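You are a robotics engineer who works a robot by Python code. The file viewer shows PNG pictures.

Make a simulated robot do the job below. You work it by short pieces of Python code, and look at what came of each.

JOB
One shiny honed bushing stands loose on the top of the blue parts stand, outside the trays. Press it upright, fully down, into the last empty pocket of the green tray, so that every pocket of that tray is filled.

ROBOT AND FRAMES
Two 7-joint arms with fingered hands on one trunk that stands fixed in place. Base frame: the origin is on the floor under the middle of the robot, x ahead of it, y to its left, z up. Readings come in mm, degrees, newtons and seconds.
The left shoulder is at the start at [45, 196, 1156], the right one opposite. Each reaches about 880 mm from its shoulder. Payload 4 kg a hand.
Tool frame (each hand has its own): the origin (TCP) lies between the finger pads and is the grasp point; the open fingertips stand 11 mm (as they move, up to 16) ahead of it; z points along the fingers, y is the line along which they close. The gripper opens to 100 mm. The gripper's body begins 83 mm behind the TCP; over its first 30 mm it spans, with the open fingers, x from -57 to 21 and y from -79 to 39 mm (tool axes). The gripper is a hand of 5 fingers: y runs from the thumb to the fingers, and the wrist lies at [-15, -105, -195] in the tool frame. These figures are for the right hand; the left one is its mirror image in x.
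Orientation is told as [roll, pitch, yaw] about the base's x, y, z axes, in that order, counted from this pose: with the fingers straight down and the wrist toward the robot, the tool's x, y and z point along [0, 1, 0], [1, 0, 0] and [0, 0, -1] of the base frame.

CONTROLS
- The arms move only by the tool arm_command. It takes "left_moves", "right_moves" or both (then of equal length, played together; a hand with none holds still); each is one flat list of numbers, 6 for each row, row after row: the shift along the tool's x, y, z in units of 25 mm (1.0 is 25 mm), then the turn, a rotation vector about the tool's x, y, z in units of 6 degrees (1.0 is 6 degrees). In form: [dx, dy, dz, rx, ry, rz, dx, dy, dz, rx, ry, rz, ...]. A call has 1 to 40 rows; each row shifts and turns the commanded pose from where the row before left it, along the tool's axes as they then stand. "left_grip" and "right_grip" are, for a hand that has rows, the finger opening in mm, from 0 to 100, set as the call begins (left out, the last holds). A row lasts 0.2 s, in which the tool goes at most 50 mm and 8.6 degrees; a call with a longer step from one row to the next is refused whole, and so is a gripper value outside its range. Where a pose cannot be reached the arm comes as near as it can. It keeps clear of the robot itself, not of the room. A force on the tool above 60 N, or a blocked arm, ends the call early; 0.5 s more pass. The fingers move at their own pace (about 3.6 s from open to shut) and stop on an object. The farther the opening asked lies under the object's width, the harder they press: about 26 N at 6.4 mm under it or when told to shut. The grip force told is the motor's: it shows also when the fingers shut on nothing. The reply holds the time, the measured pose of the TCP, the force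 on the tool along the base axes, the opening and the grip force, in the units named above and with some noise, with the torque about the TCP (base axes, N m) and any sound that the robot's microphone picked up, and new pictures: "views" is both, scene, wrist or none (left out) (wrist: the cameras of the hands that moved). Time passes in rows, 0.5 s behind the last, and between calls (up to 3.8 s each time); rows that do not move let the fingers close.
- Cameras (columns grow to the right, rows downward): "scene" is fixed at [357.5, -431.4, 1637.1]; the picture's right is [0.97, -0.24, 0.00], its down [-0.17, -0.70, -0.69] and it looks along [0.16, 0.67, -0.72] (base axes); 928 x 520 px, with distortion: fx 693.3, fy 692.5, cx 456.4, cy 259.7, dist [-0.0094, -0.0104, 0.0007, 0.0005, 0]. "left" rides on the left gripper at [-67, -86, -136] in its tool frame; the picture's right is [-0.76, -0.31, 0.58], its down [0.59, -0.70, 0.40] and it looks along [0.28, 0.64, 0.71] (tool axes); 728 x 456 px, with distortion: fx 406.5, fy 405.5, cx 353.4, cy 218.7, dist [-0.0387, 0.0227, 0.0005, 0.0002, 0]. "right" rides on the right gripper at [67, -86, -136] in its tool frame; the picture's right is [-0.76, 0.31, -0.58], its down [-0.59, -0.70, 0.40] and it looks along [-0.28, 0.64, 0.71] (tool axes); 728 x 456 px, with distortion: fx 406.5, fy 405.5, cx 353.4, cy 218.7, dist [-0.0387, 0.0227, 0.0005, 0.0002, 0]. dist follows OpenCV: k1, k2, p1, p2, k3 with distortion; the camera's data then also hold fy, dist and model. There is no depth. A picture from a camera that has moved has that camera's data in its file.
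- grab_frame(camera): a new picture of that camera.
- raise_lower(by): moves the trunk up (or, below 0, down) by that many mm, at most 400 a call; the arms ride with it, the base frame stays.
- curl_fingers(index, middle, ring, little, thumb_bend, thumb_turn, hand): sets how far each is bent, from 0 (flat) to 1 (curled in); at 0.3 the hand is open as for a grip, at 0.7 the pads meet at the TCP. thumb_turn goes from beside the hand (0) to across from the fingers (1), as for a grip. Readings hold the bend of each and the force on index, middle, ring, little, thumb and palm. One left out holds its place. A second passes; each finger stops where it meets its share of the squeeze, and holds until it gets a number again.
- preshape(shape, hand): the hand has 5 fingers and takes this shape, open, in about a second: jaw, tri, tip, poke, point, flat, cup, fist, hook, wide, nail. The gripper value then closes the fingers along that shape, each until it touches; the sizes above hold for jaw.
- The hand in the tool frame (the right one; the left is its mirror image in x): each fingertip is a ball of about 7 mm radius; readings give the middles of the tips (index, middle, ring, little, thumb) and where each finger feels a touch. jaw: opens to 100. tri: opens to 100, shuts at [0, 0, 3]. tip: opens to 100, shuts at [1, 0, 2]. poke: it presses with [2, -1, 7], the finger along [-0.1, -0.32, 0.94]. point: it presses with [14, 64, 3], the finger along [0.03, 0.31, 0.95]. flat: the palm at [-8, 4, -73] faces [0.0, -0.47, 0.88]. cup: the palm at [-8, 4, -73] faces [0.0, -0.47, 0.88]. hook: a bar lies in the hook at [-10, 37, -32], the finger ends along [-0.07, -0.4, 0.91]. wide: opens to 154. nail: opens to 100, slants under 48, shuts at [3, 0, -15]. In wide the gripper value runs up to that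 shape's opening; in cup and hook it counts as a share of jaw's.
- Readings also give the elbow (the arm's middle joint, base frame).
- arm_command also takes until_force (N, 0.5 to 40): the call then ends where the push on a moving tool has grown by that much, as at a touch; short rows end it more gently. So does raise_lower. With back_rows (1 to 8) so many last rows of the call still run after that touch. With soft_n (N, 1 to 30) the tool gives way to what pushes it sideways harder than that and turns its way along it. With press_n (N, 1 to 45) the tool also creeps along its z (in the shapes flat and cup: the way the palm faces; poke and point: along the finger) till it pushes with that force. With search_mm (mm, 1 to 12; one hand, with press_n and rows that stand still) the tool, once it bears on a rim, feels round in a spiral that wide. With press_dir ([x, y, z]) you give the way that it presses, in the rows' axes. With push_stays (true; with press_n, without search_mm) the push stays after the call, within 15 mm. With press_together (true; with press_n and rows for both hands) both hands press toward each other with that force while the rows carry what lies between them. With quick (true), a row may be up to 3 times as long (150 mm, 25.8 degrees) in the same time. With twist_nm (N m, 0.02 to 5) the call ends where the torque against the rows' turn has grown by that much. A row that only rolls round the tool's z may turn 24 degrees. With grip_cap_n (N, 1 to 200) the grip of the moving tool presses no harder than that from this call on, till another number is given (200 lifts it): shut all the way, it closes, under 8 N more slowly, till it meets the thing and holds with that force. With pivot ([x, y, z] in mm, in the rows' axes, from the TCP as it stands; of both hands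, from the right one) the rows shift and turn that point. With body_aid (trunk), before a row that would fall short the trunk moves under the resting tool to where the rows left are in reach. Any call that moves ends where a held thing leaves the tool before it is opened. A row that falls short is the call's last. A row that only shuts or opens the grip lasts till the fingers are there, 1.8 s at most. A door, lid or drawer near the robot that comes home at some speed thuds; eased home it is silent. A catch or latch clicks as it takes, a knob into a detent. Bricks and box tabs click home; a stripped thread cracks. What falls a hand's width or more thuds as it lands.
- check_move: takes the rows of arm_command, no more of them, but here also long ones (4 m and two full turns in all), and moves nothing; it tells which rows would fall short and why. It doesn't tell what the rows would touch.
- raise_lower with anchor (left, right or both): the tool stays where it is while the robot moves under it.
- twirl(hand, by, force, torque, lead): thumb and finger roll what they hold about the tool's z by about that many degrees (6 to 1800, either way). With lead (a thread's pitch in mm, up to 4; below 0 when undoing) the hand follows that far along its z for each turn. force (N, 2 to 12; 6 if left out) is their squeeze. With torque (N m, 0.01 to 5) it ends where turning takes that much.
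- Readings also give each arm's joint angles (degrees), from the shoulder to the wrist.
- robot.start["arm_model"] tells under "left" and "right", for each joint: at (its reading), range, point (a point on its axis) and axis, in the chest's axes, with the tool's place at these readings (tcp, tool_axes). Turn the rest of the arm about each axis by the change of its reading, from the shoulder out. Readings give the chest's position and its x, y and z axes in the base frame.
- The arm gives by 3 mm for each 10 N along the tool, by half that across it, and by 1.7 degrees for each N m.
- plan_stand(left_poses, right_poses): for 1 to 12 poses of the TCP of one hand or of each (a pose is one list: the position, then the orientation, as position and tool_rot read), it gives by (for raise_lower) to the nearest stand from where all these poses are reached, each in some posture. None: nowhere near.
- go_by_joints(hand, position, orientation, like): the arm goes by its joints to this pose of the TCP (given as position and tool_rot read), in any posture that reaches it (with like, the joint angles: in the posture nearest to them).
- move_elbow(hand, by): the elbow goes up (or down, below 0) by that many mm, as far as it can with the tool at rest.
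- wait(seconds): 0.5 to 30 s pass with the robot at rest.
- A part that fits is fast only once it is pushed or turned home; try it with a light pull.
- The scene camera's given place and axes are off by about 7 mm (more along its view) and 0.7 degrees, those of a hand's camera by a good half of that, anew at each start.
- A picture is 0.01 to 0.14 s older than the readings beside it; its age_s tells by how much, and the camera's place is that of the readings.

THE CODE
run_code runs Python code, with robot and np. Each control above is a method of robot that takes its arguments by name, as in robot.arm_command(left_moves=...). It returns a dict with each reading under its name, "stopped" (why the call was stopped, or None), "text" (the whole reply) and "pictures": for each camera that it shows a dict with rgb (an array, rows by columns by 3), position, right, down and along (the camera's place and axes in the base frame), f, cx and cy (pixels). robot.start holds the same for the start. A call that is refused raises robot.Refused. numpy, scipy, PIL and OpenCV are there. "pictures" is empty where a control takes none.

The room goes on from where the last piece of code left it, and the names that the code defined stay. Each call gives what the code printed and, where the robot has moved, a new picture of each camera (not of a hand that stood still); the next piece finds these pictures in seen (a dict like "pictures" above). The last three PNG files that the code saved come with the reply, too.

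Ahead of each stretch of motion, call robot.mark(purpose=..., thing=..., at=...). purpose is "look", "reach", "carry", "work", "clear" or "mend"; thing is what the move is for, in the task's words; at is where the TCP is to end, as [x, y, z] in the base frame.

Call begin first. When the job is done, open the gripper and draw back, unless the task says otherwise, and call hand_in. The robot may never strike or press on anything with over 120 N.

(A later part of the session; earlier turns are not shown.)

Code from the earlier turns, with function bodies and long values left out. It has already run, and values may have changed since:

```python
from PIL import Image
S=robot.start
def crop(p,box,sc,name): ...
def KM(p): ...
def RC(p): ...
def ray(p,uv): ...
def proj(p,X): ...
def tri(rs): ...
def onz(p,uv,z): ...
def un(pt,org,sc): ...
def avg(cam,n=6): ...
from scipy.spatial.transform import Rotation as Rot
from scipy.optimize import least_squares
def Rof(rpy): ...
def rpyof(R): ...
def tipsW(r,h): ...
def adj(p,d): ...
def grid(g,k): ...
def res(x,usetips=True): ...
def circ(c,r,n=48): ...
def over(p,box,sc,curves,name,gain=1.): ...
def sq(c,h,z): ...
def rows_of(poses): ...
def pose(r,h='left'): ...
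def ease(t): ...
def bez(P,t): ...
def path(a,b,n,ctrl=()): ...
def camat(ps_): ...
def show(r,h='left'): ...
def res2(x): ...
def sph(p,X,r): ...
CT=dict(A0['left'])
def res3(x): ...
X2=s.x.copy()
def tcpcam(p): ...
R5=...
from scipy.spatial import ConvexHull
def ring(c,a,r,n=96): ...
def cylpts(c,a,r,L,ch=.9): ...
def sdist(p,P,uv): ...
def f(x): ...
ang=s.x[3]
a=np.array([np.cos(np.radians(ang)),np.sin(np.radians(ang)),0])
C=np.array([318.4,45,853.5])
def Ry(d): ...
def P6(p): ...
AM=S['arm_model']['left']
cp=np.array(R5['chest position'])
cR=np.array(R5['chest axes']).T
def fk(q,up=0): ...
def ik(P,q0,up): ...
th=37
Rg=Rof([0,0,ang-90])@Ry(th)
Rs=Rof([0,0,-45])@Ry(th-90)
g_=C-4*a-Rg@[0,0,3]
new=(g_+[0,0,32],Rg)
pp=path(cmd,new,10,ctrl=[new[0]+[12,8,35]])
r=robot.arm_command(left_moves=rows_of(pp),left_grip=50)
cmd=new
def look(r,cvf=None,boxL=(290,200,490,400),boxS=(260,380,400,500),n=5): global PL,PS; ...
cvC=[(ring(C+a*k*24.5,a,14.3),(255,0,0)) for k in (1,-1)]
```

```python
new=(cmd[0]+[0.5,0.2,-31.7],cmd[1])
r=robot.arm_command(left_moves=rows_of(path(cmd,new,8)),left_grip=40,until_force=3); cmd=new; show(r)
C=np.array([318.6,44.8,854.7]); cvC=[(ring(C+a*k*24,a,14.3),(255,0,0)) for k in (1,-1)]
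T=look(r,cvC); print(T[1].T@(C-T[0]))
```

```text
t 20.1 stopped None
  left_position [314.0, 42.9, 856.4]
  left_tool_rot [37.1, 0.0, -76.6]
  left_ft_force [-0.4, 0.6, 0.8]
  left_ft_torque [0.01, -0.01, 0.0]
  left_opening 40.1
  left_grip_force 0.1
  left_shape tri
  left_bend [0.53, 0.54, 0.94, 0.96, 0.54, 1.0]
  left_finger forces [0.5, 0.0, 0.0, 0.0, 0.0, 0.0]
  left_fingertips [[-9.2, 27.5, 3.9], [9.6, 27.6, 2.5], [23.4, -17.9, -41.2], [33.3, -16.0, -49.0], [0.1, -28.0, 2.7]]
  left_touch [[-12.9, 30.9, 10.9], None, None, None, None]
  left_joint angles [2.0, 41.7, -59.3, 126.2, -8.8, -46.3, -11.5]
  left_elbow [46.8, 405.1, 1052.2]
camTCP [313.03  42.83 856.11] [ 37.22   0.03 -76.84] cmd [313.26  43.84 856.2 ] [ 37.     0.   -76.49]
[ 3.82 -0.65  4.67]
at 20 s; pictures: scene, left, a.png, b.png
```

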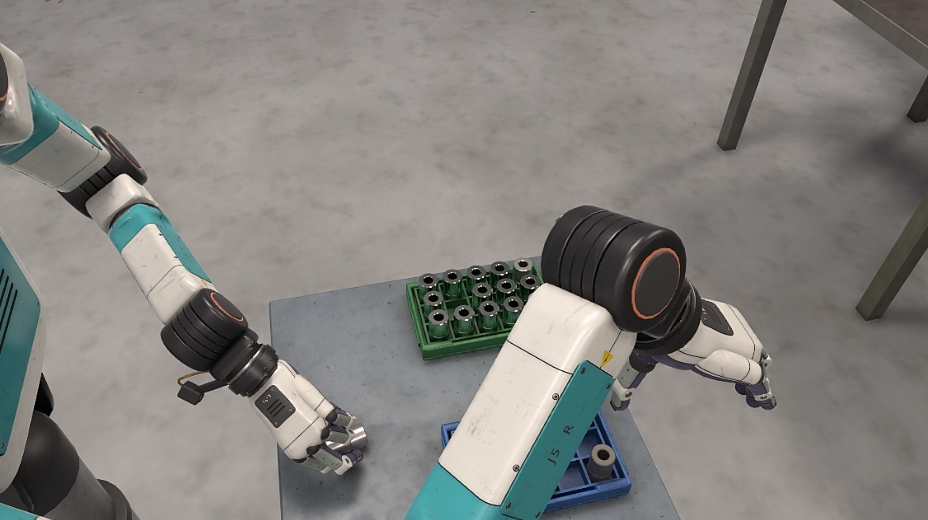

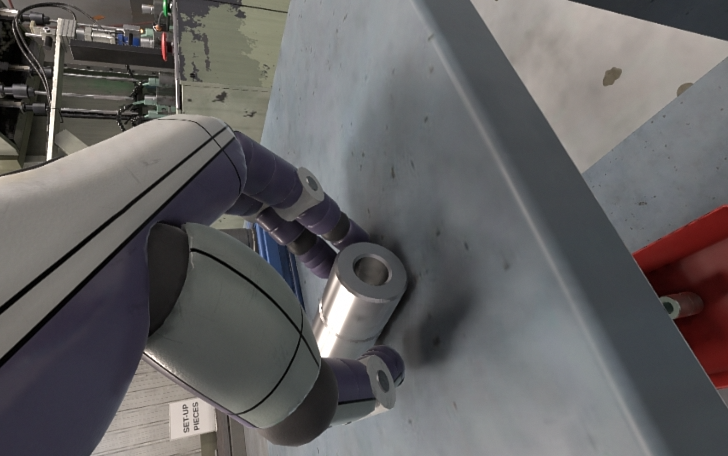

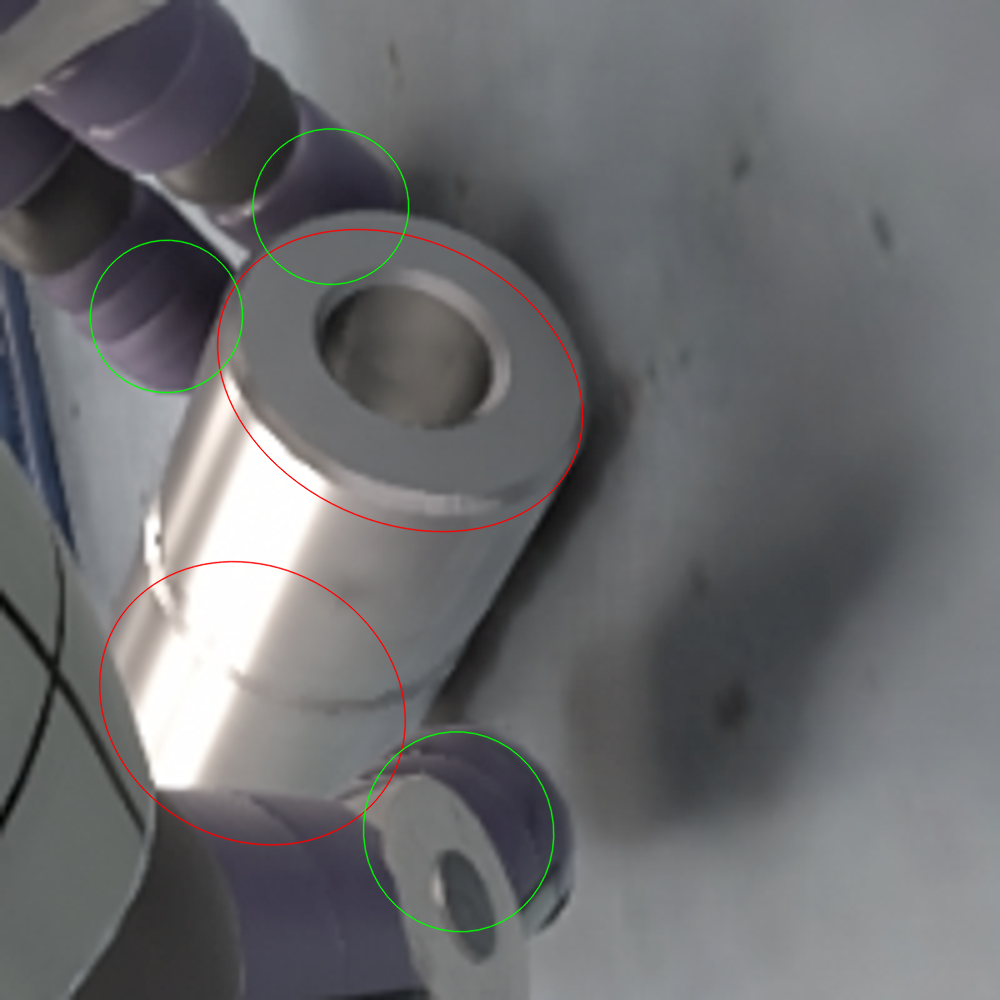

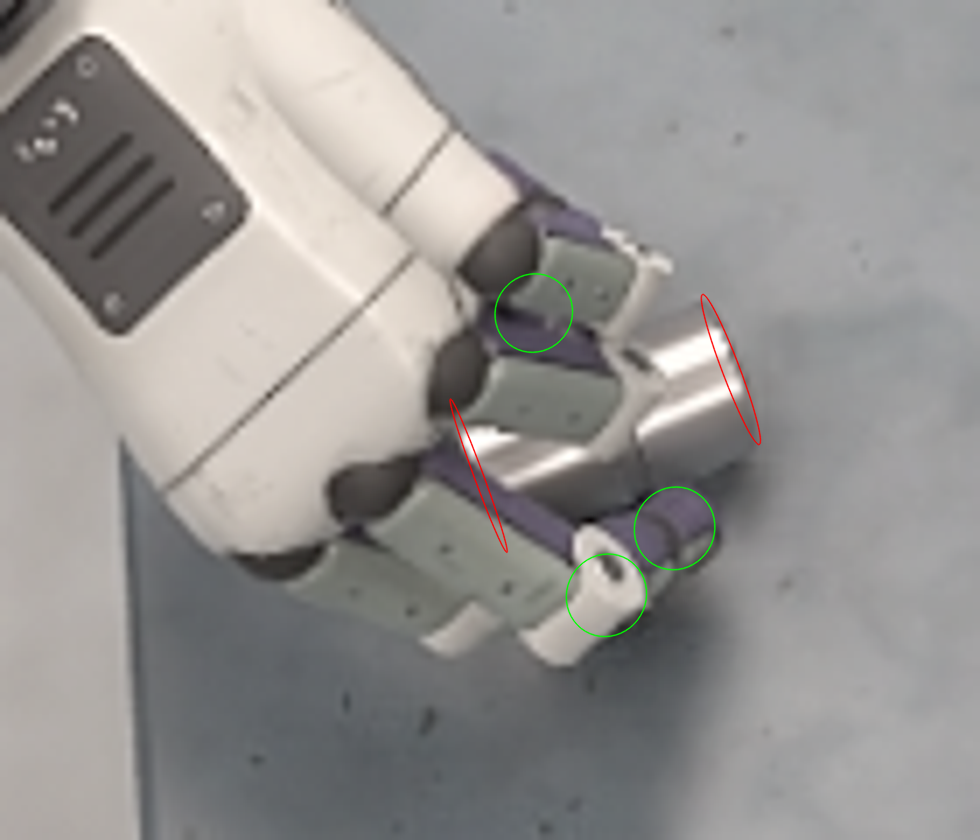

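```python
new=(cmd[0]+[0,0,0.4],cmd[1])
r=robot.arm_command(left_moves=rows_of([cmd]+[new]*6),left_grip=18,grip_cap_n=10); cmd=new; show(r)
T=look(r,cvC); PLg=PL; Tg=T
```

```text
t 22.1 stopped None
  left_position [313.7, 42.8, 858.4]
  left_tool_rot [37.1, 0.0, -76.6]
  left_ft_force [0.7, 0.0, -0.9]
  left_mean force [0.0, -0.12, -0.18]
  left_ft_torque [0.02, -0.02, -0.02]
  left_opening 22.6
  left_grip_force 10.7
  left_shape tri
  left_bend [0.61, 0.61, 1.0, 1.0, 0.6, 1.0]
  left_finger forces [4.9, 4.9, 0.1, 0.0, 9.4, 0.0]
  left_fingertips [[-9.3, 18.2, 3.9], [8.6, 17.6, 4.0], [22.5, -19.5, -52.7], [31.5, -17.2, -60.6], [-0.7, -19.9, 2.3]]
  left_touch [[-8.2, 13.4, 0.7], [8.1, 14.4, 3.9], None, None, [0.0, -15.4, 2.7]]
  left_joint angles [2.0, 41.8, -59.2, 126.3, -8.8, -46.4, -11.5]
  left_elbow [44.2, 404.2, 1053.7]
camTCP [312.68  44.96 857.14] [ 37.18   0.08 -76.62] cmd [313.26  43.84 856.6 ] [ 37.     0.   -76.49]
at 22 s; pictures: scene, left, a.png, b.png
```

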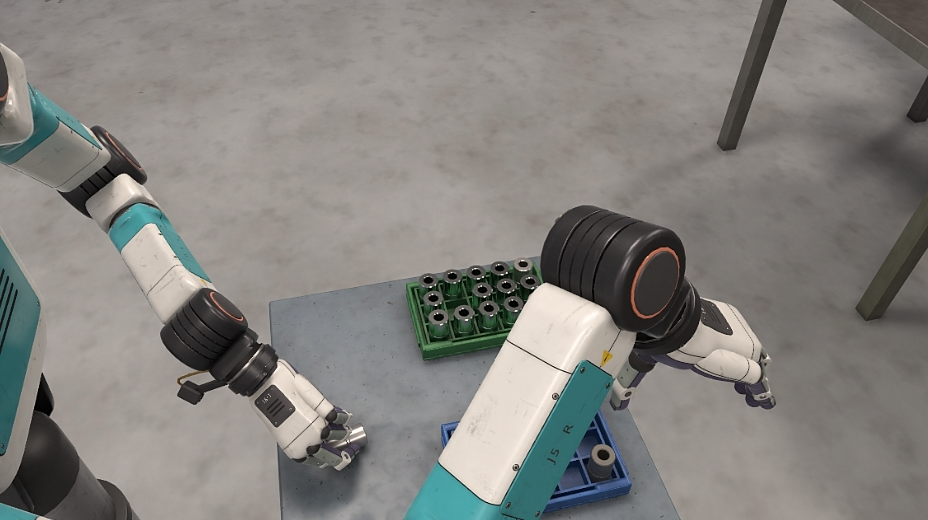

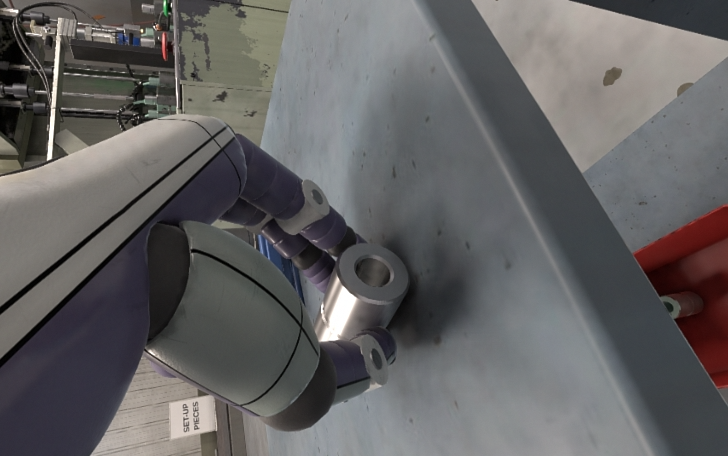

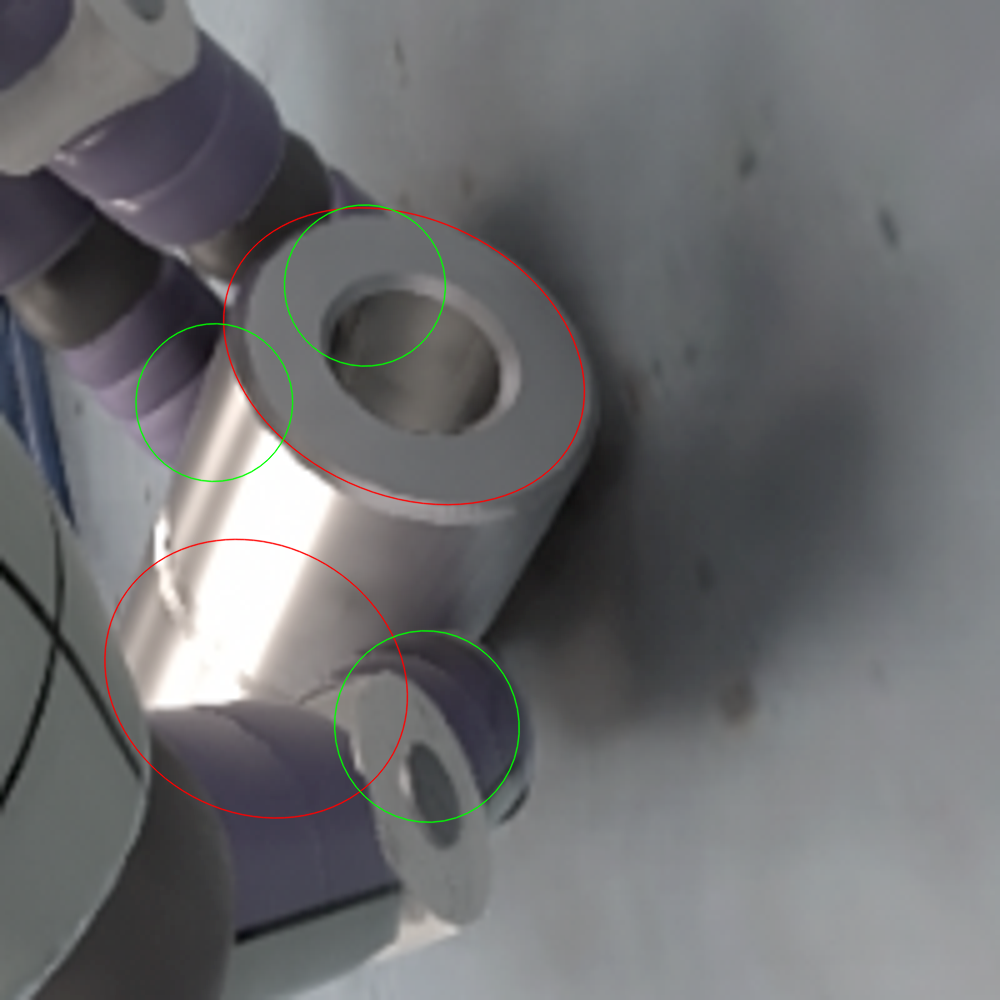

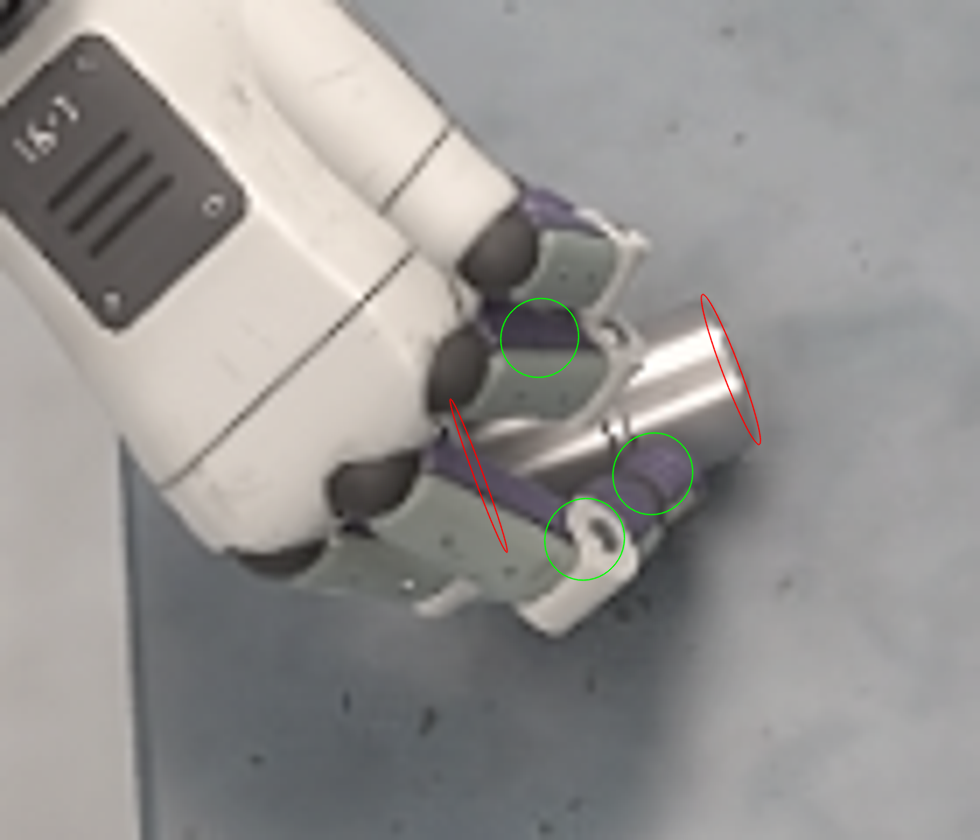

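```python
robot.mark(purpose="mend",thing="fallen honed bushing, to stand it upright",at=[370,70,872])
new=(cmd[0]+[0,0,8],cmd[1])
r=robot.arm_command(left_moves=rows_of(path(cmd,new,3)+[new]*3)); cmd=new; show(r)
T=look(r,[])
Image.fromarray(np.hstack([PLg['rgb'][210:390,290:440],PL['rgb'][210:390,290:440],(PLg['rgb'][210:390,290:440]//2+PL['rgb'][210:390,290:440]//2)])).resize((1350,540),Image.BICUBIC).save('c.png')
```

```text
t 23.8 stopped None
  left_position [312.7, 44.0, 866.5]
  left_tool_rot [37.1, 0.0, -76.5]
  left_ft_force [0.2, -1.1, -2.4]
  left_mean force [-0.25, 0.01, -2.07]
  left_ft_torque [-0.01, 0.05, 0.01]
  left_opening 22.0
  left_grip_force 10.3
  left_shape tri
  left_bend [0.61, 0.61, 1.0, 1.0, 0.6, 1.0]
  left_finger forces [5.2, 4.1, 0.1, 0.1, 9.2, 0.1]
  left_fingertips [[-9.3, 18.2, 3.9], [8.6, 17.6, 4.0], [23.2, -20.1, -55.1], [32.3, -17.2, -62.9], [-0.7, -19.9, 2.3]]
  left_touch [[-7.3, 14.8, 0.7], [7.6, 13.0, 4.8], None, None, [-0.4, -15.2, 3.4]]
  left_joint angles [2.3, 42.0, -59.2, 127.8, -8.1, -47.8, -11.8]
  left_elbow [46.7, 407.7, 1058.8]
camTCP [312.3   44.14 866.5 ] [ 37.19  -0.   -76.63] cmd [313.26  43.84 864.6 ] [ 37.     0.   -76.49]
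at 24 s; pictures: scene, left, a.png, b.png, c.png
```

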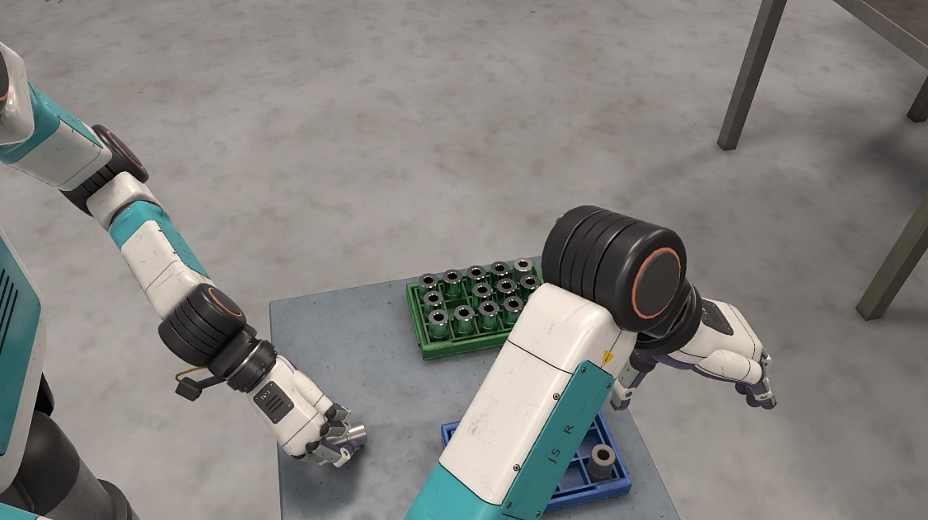

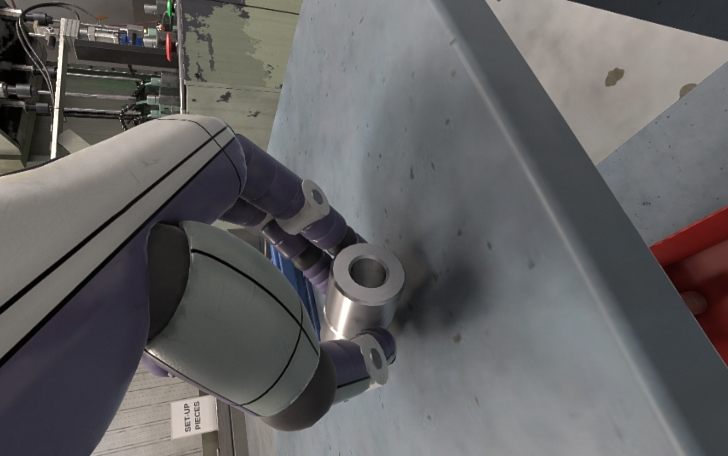

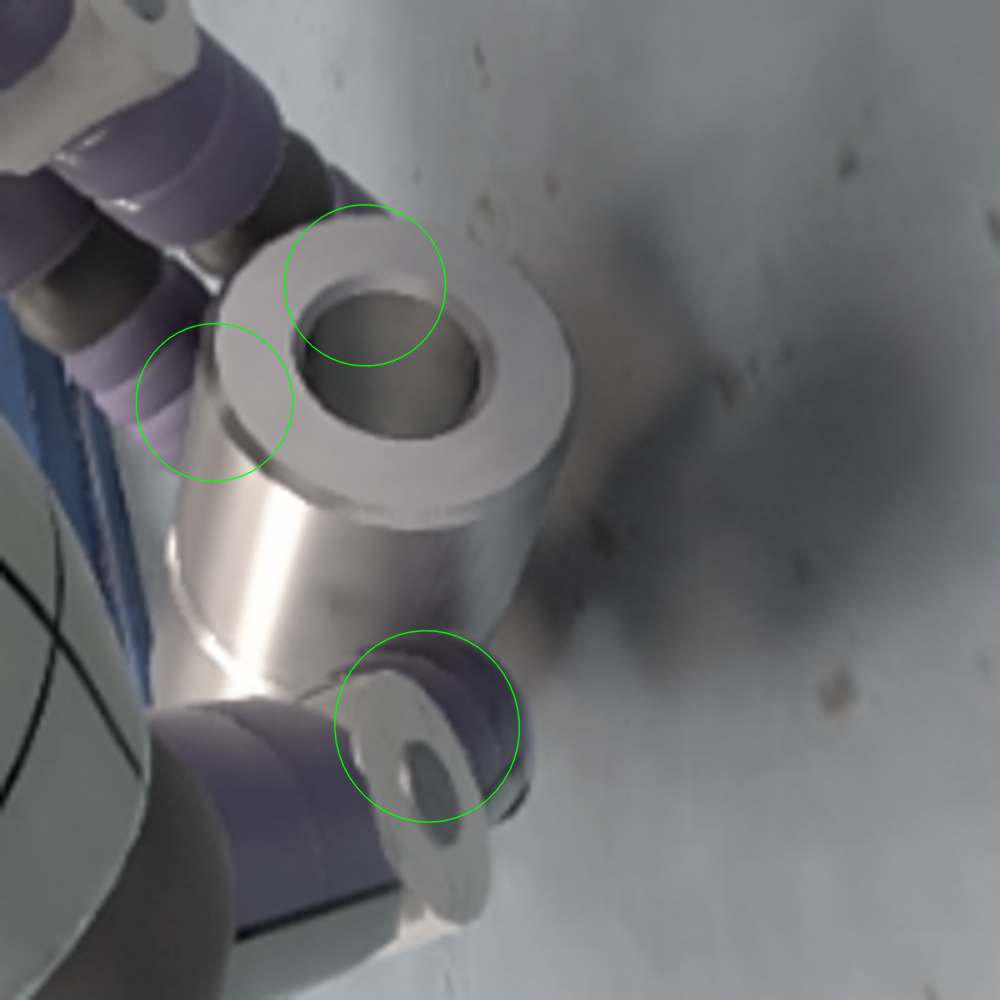

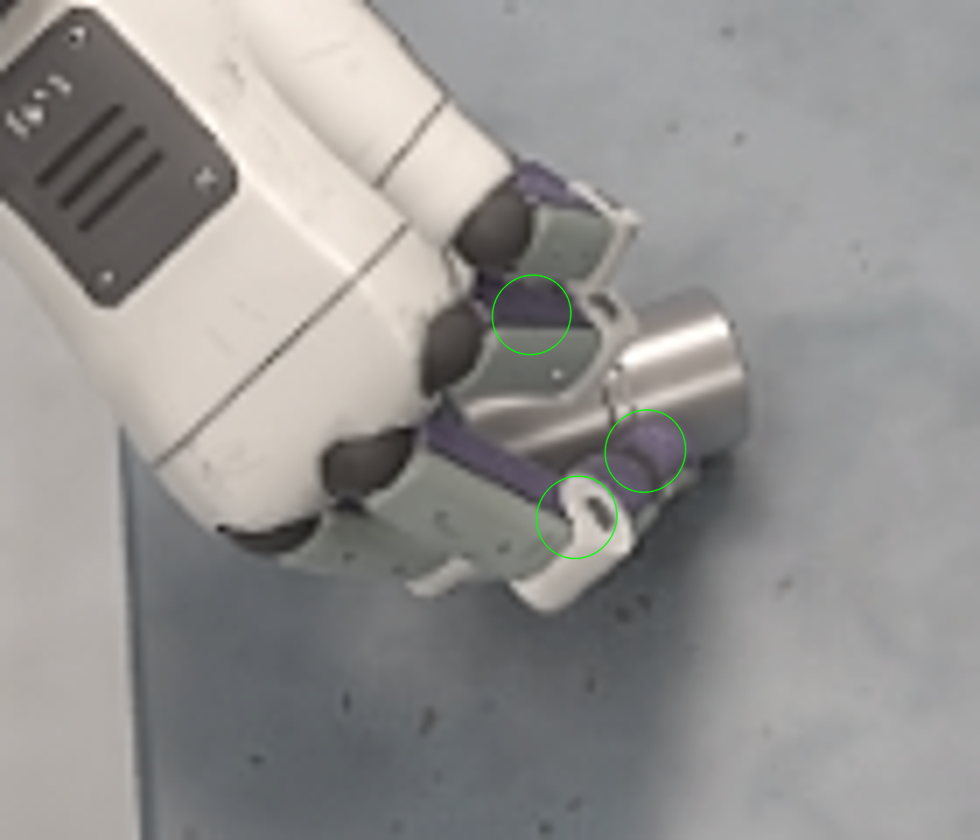

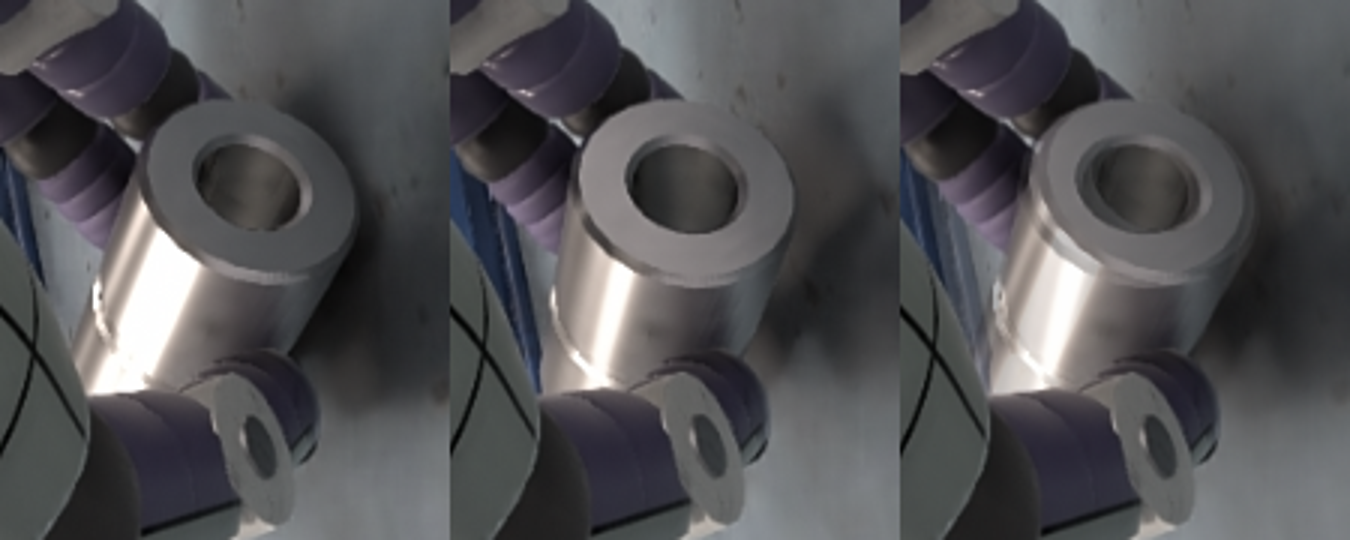

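```python
from scipy.ndimage import map_coordinates, gaussian_filter
CTa=adj(CT,X2[6:12])
def axv(x): 
    v=np.array([np.tan(np.radians(x[3])),np.tan(np.radians(x[4])),1.]); return v/np.linalg.norm(v)
def cdist(p,P,uv):
    h=ConvexHull(proj(p,P)); return (np.atleast_2d(uv)@h.equations[:,:2].T+h.equations[:,2]).max(1)
RB,LB=14.3,48.5
def fit_hand(img,obs,x0,org=(290,200),sc=5,name='a.png',prior=None):
    # x: top centre (tool), lean about y, lean about x
    def f(x):
        ax=axv(x);t=x[:3];r=[]
        for k,pts in obs.items():
            uv=un(pts,org,sc)
            P={'sil':cylpts(t+ax*LB/2,ax,RB,LB),'face':ring(t,ax,RB-.9),'in':ring(t,ax,7.5)}[k]
            r.append(cdist(CTa,P,uv))
        if prior: r.append(prior(x))
        return np.concatenate(r)
    s=least_squares(f,x0,loss='soft_l1',f_scale=.5); x=s.x; ax=axv(x)
    q=dict(CTa);q['rgb']=img
    over(q,(org[0],org[1],org[0]+200,org[1]+200),5,[(ring(x[:3],ax,RB-.9),(255,0,0)),(ring(x[:3],ax,7.5),(255,0,0)),(ring(x[:3]+ax*28,ax,RB),(0,255,255)),(ring(x[:3]+ax*(LB-.9),ax,RB),(255,255,0))],name)
    print(x,'rms',np.sqrt(np.mean(s.fun**2)).round(2),'sd',np.sqrt(np.diag(np.linalg.inv(s.jac.T@s.jac)))*.4); return x
xa=fit_hand(PLg['rgb'],{'sil':[(380,212),(500,250),(575,335),(598,410),(560,505),(500,607),(215,355),(180,460),(130,610),(270,260)],'face':[(247,325),(290,425),(360,480),(460,505),(550,475)],'in':[(322,335),(395,273),(470,295),(520,375),(440,435),(360,400)]},[-12,-1,-8,53,0],name='a.png')
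xb=fit_hand(PL['rgb'],{'sil':[(380,212),(490,247),(560,315),(580,385),(555,490),(510,600),(200,365),(182,470),(158,640),(250,255)],'face':[(217,335),(250,430),(320,487),(410,512),(520,480)],'in':[(292,350),(380,274),(460,298),(496,365),(410,440),(325,410)]},[-12,-1,-8,45,0],name='b.png')
```

```text
[-17.91  -0.94 -11.13  51.98   0.83] rms 0.53 sd [0.23 0.35 0.54 0.34 0.8 ]
[-16.61  -0.97 -12.82  44.86   1.12] rms 0.33 sd [0.21 0.31 0.47 0.3  0.71]
at 24 s; pictures: a.png, b.png
```

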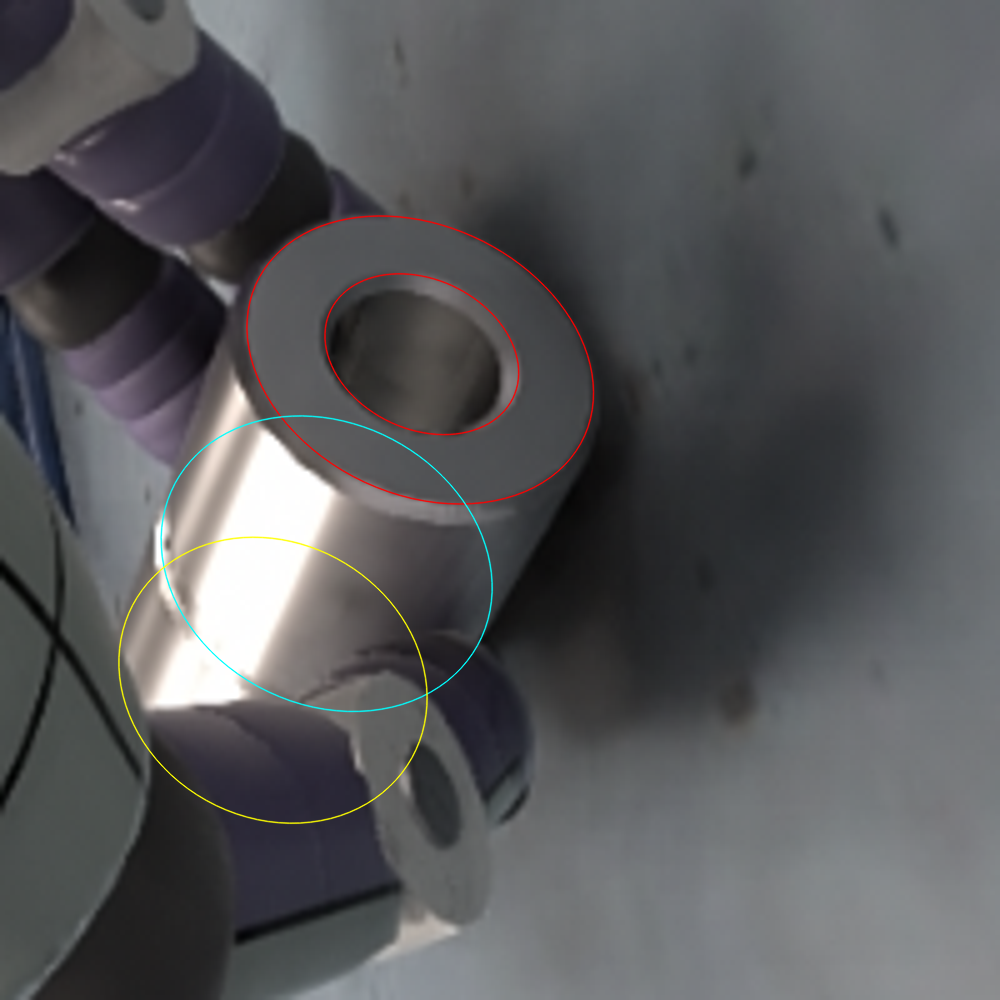

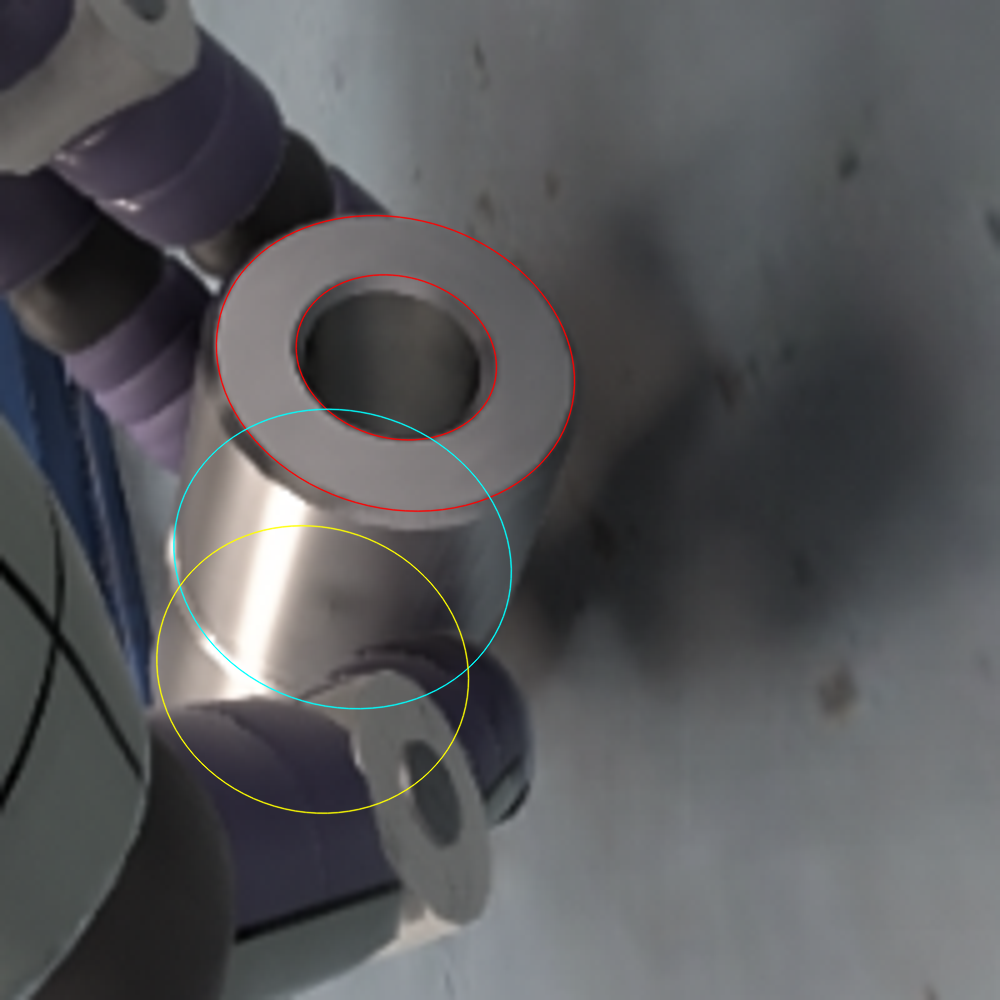

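```python
new=(np.array([372.,72,882]),Rof([0,0,-45])@Ry(-22))
pp=path(cmd,new,14,ctrl=[cmd[0]+[8,4,20],[360,66,882]])
c=robot.check_move(left_moves=rows_of(pp)); print(c['text'])
if 'every row is in reach' in c['text']:
    r=robot.arm_command(left_moves=rows_of(pp)); cmd=new; show(r)
    T=look(r,[],boxS=(320,350,440,470))
```

```text
every row is in reach
left fingertips at the last pose, as now bent (base frame): [[378.0, 52.0, 883.0], [390.0, 64.0, 876.0], [387.0, 116.0, 926.0], [398.0, 122.0, 930.0], [357.0, 85.0, 880.0]]
t 27.0 stopped None
  left_position [373.6, 71.9, 883.8]
  left_tool_rot [-21.8, 0.0, -44.9]
  left_ft_force [0.2, 0.2, -1.7]
  left_ft_torque [-0.03, 0.0, 0.02]
  left_opening 21.9
  left_grip_force 10.1
  left_shape tri
  left_bend [0.62, 0.61, 1.0, 1.0, 0.6, 1.0]
  left_finger forces [4.9, 4.5, 0.1, 0.1, 9.2, 0.0]
  left_fingertips [[-9.3, 18.2, 3.9], [8.6, 17.6, 4.0], [23.2, -20.1, -55.1], [32.3, -17.2, -62.9], [-0.7, -19.9, 2.3]]
  left_touch [[-7.9, 12.7, 0.9], [7.5, 13.8, 4.9], None, None, [-0.1, -15.4, 2.3]]
  left_joint angles [18.5, 44.3, -45.5, 110.1, 64.4, -51.9, 0.8]
  left_elbow [127.7, 418.4, 1085.1]
camTCP [372.39  72.27 883.23] [-21.78  -0.16 -44.99] cmd [372.  72. 882.] [-22.   0. -45.]
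at 27 s; pictures: scene, left, a.png, b.png
```

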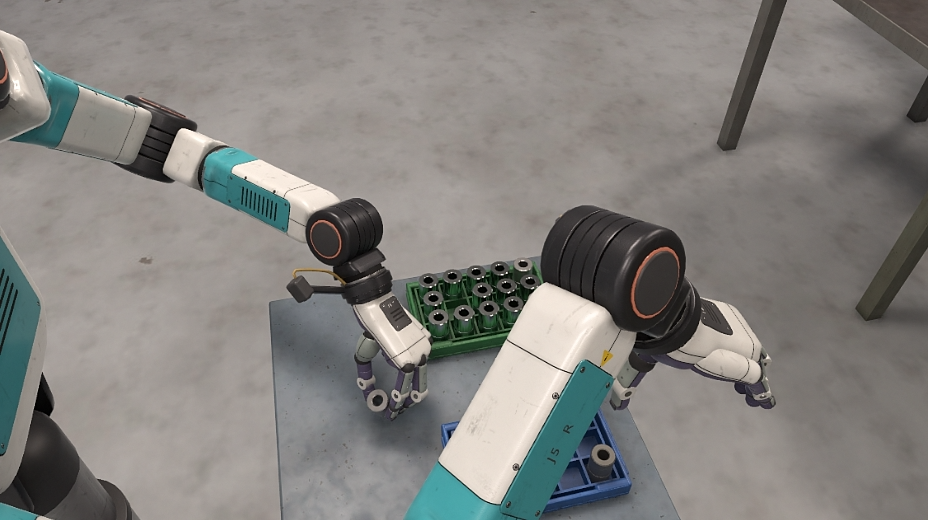

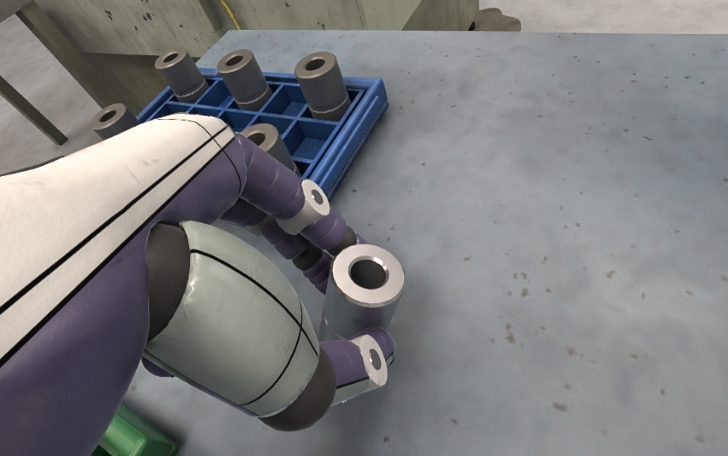

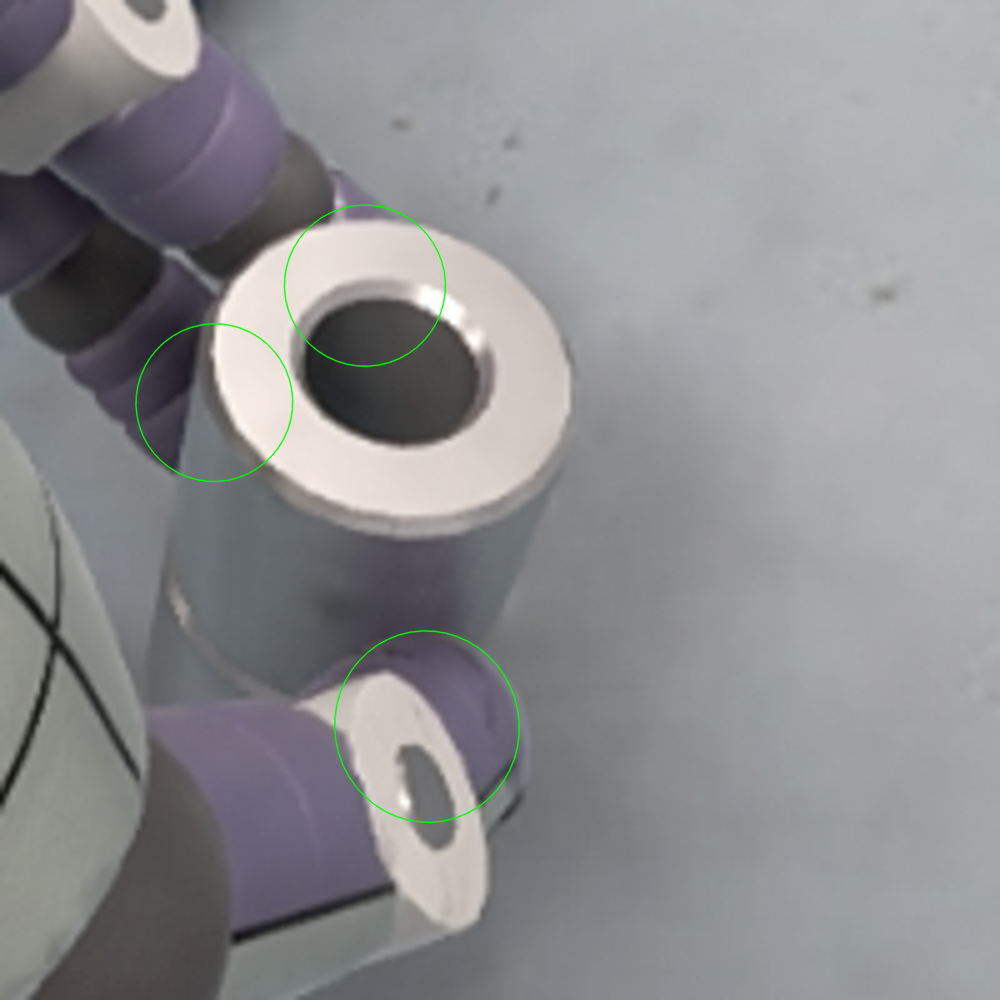

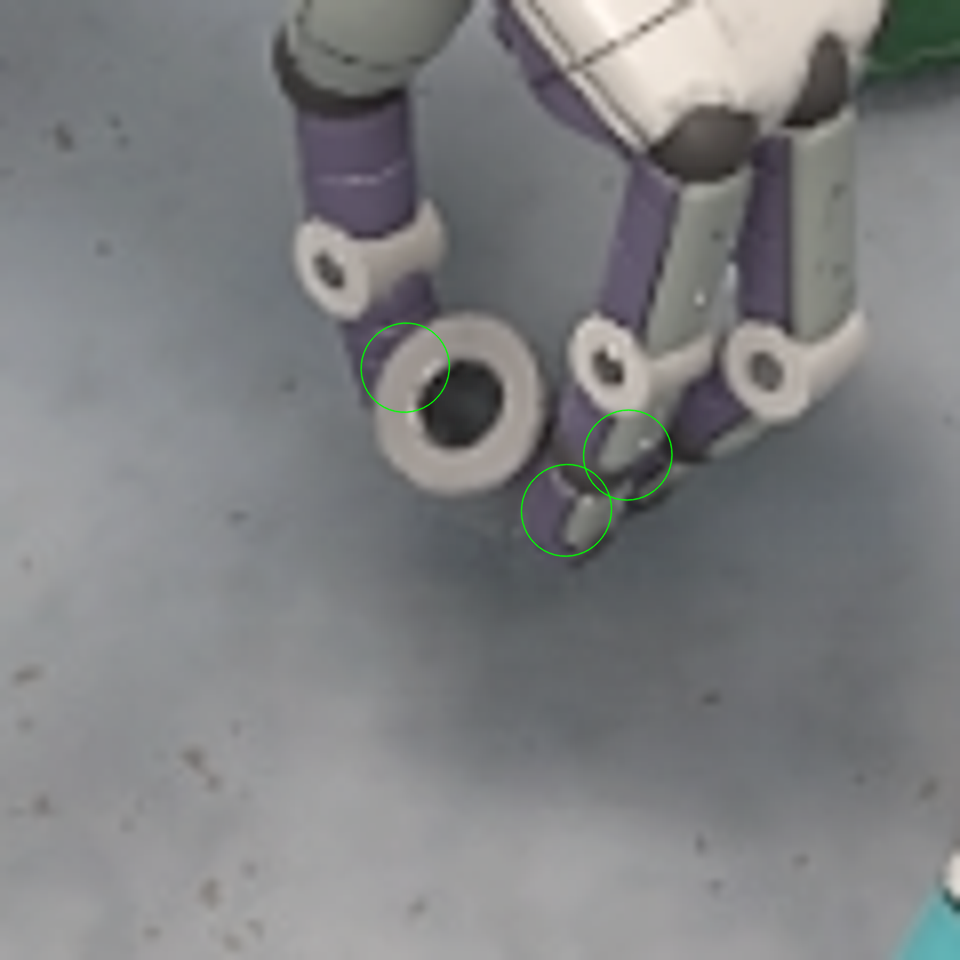

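```python
xc=fit_hand(PL['rgb'],{'sil':[(375,220),(490,255),(555,320),(577,395),(552,490),(508,605),(198,365),(180,470),(152,640),(248,262)],'face':[(214,345),(245,432),(320,495),(410,518),(520,483)],'in':[(291,355),(380,281),(460,303),(495,372),(408,447),(325,415)]},xb,name='c.png')
lean=xc[3]; assert 40<lean<50
new=(np.array([372.,72,872]),Rof([0,0,-42])@Ry(-lean-.5))
pp=path(cmd,new,6)
c=robot.check_move(left_moves=rows_of(pp)); print(c['text'])
if 'every row is in reach' in c['text']:
    r=robot.arm_command(left_moves=rows_of(pp)); cmd=new; print(r['left_position'],r['left_ft_force'],r['stopped'])
    if not r['stopped']:
        pp=[(cmd[0]-[0,0,1.25*i],cmd[1]) for i in range(8)]
        r=robot.arm_command(left_moves=rows_of(pp),until_force=3); cmd=pose(r) if r['stopped'] else pp[-1]; show(r)
    T=look(r,[],boxS=(320,350,440,470))
```

```text
[-16.15  -1.16 -12.58  45.47   0.77] rms 0.37 sd [0.23 0.34 0.5  0.29 0.77]
every row is in reach
left fingertips at the last pose, as now bent (base frame): [[379.0, 53.0, 877.0], [388.0, 62.0, 864.0], [394.0, 126.0, 895.0], [405.0, 133.0, 894.0], [356.0, 84.0, 871.0]]
[374.1, 74.2, 872.7] [-0.4, -0.7, -1.4] None
t 30.8 stopped stopped in row 5 (left hand): the force on the tool changed by as much as was asked; the commanded pose now lies on the row's line, as far along as the tool got
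  left_position [374.1, 73.7, 869.3]
  left_tool_rot [-46.0, 0.0, -41.8]
  left_ft_force [0.2, 0.7, 0.3]
  left_ft_torque [0.01, 0.01, -0.03]
  left_opening 22.2
  left_grip_force 10.2
  left_shape tri
  left_bend [0.62, 0.62, 1.0, 1.0, 0.6, 1.0]
  left_finger forces [5.1, 4.8, 0.0, 0.0, 9.6, 0.0]
  left_fingertips [[-9.3, 18.2, 3.9], [7.5, 18.4, 4.0], [23.2, -19.4, -54.9], [32.3, -17.2, -62.9], [-0.7, -20.3, 3.6]]
  left_touch [[-8.9, 12.8, 0.9], [6.8, 12.8, 4.7], None, None, [-2.1, -14.7, 3.2]]
  left_joint angles [16.8, 40.0, -40.4, 92.2, 96.3, -54.7, -16.8]
  left_elbow [123.1, 400.7, 1070.5]
camTCP [374.79  73.41 869.02] [-45.93  -0.23 -41.78] cmd [374.1  73.7 869.3] [-46.    0.  -41.8]
at 31 s; pictures: scene, left, c.png, a.png, b.png
```

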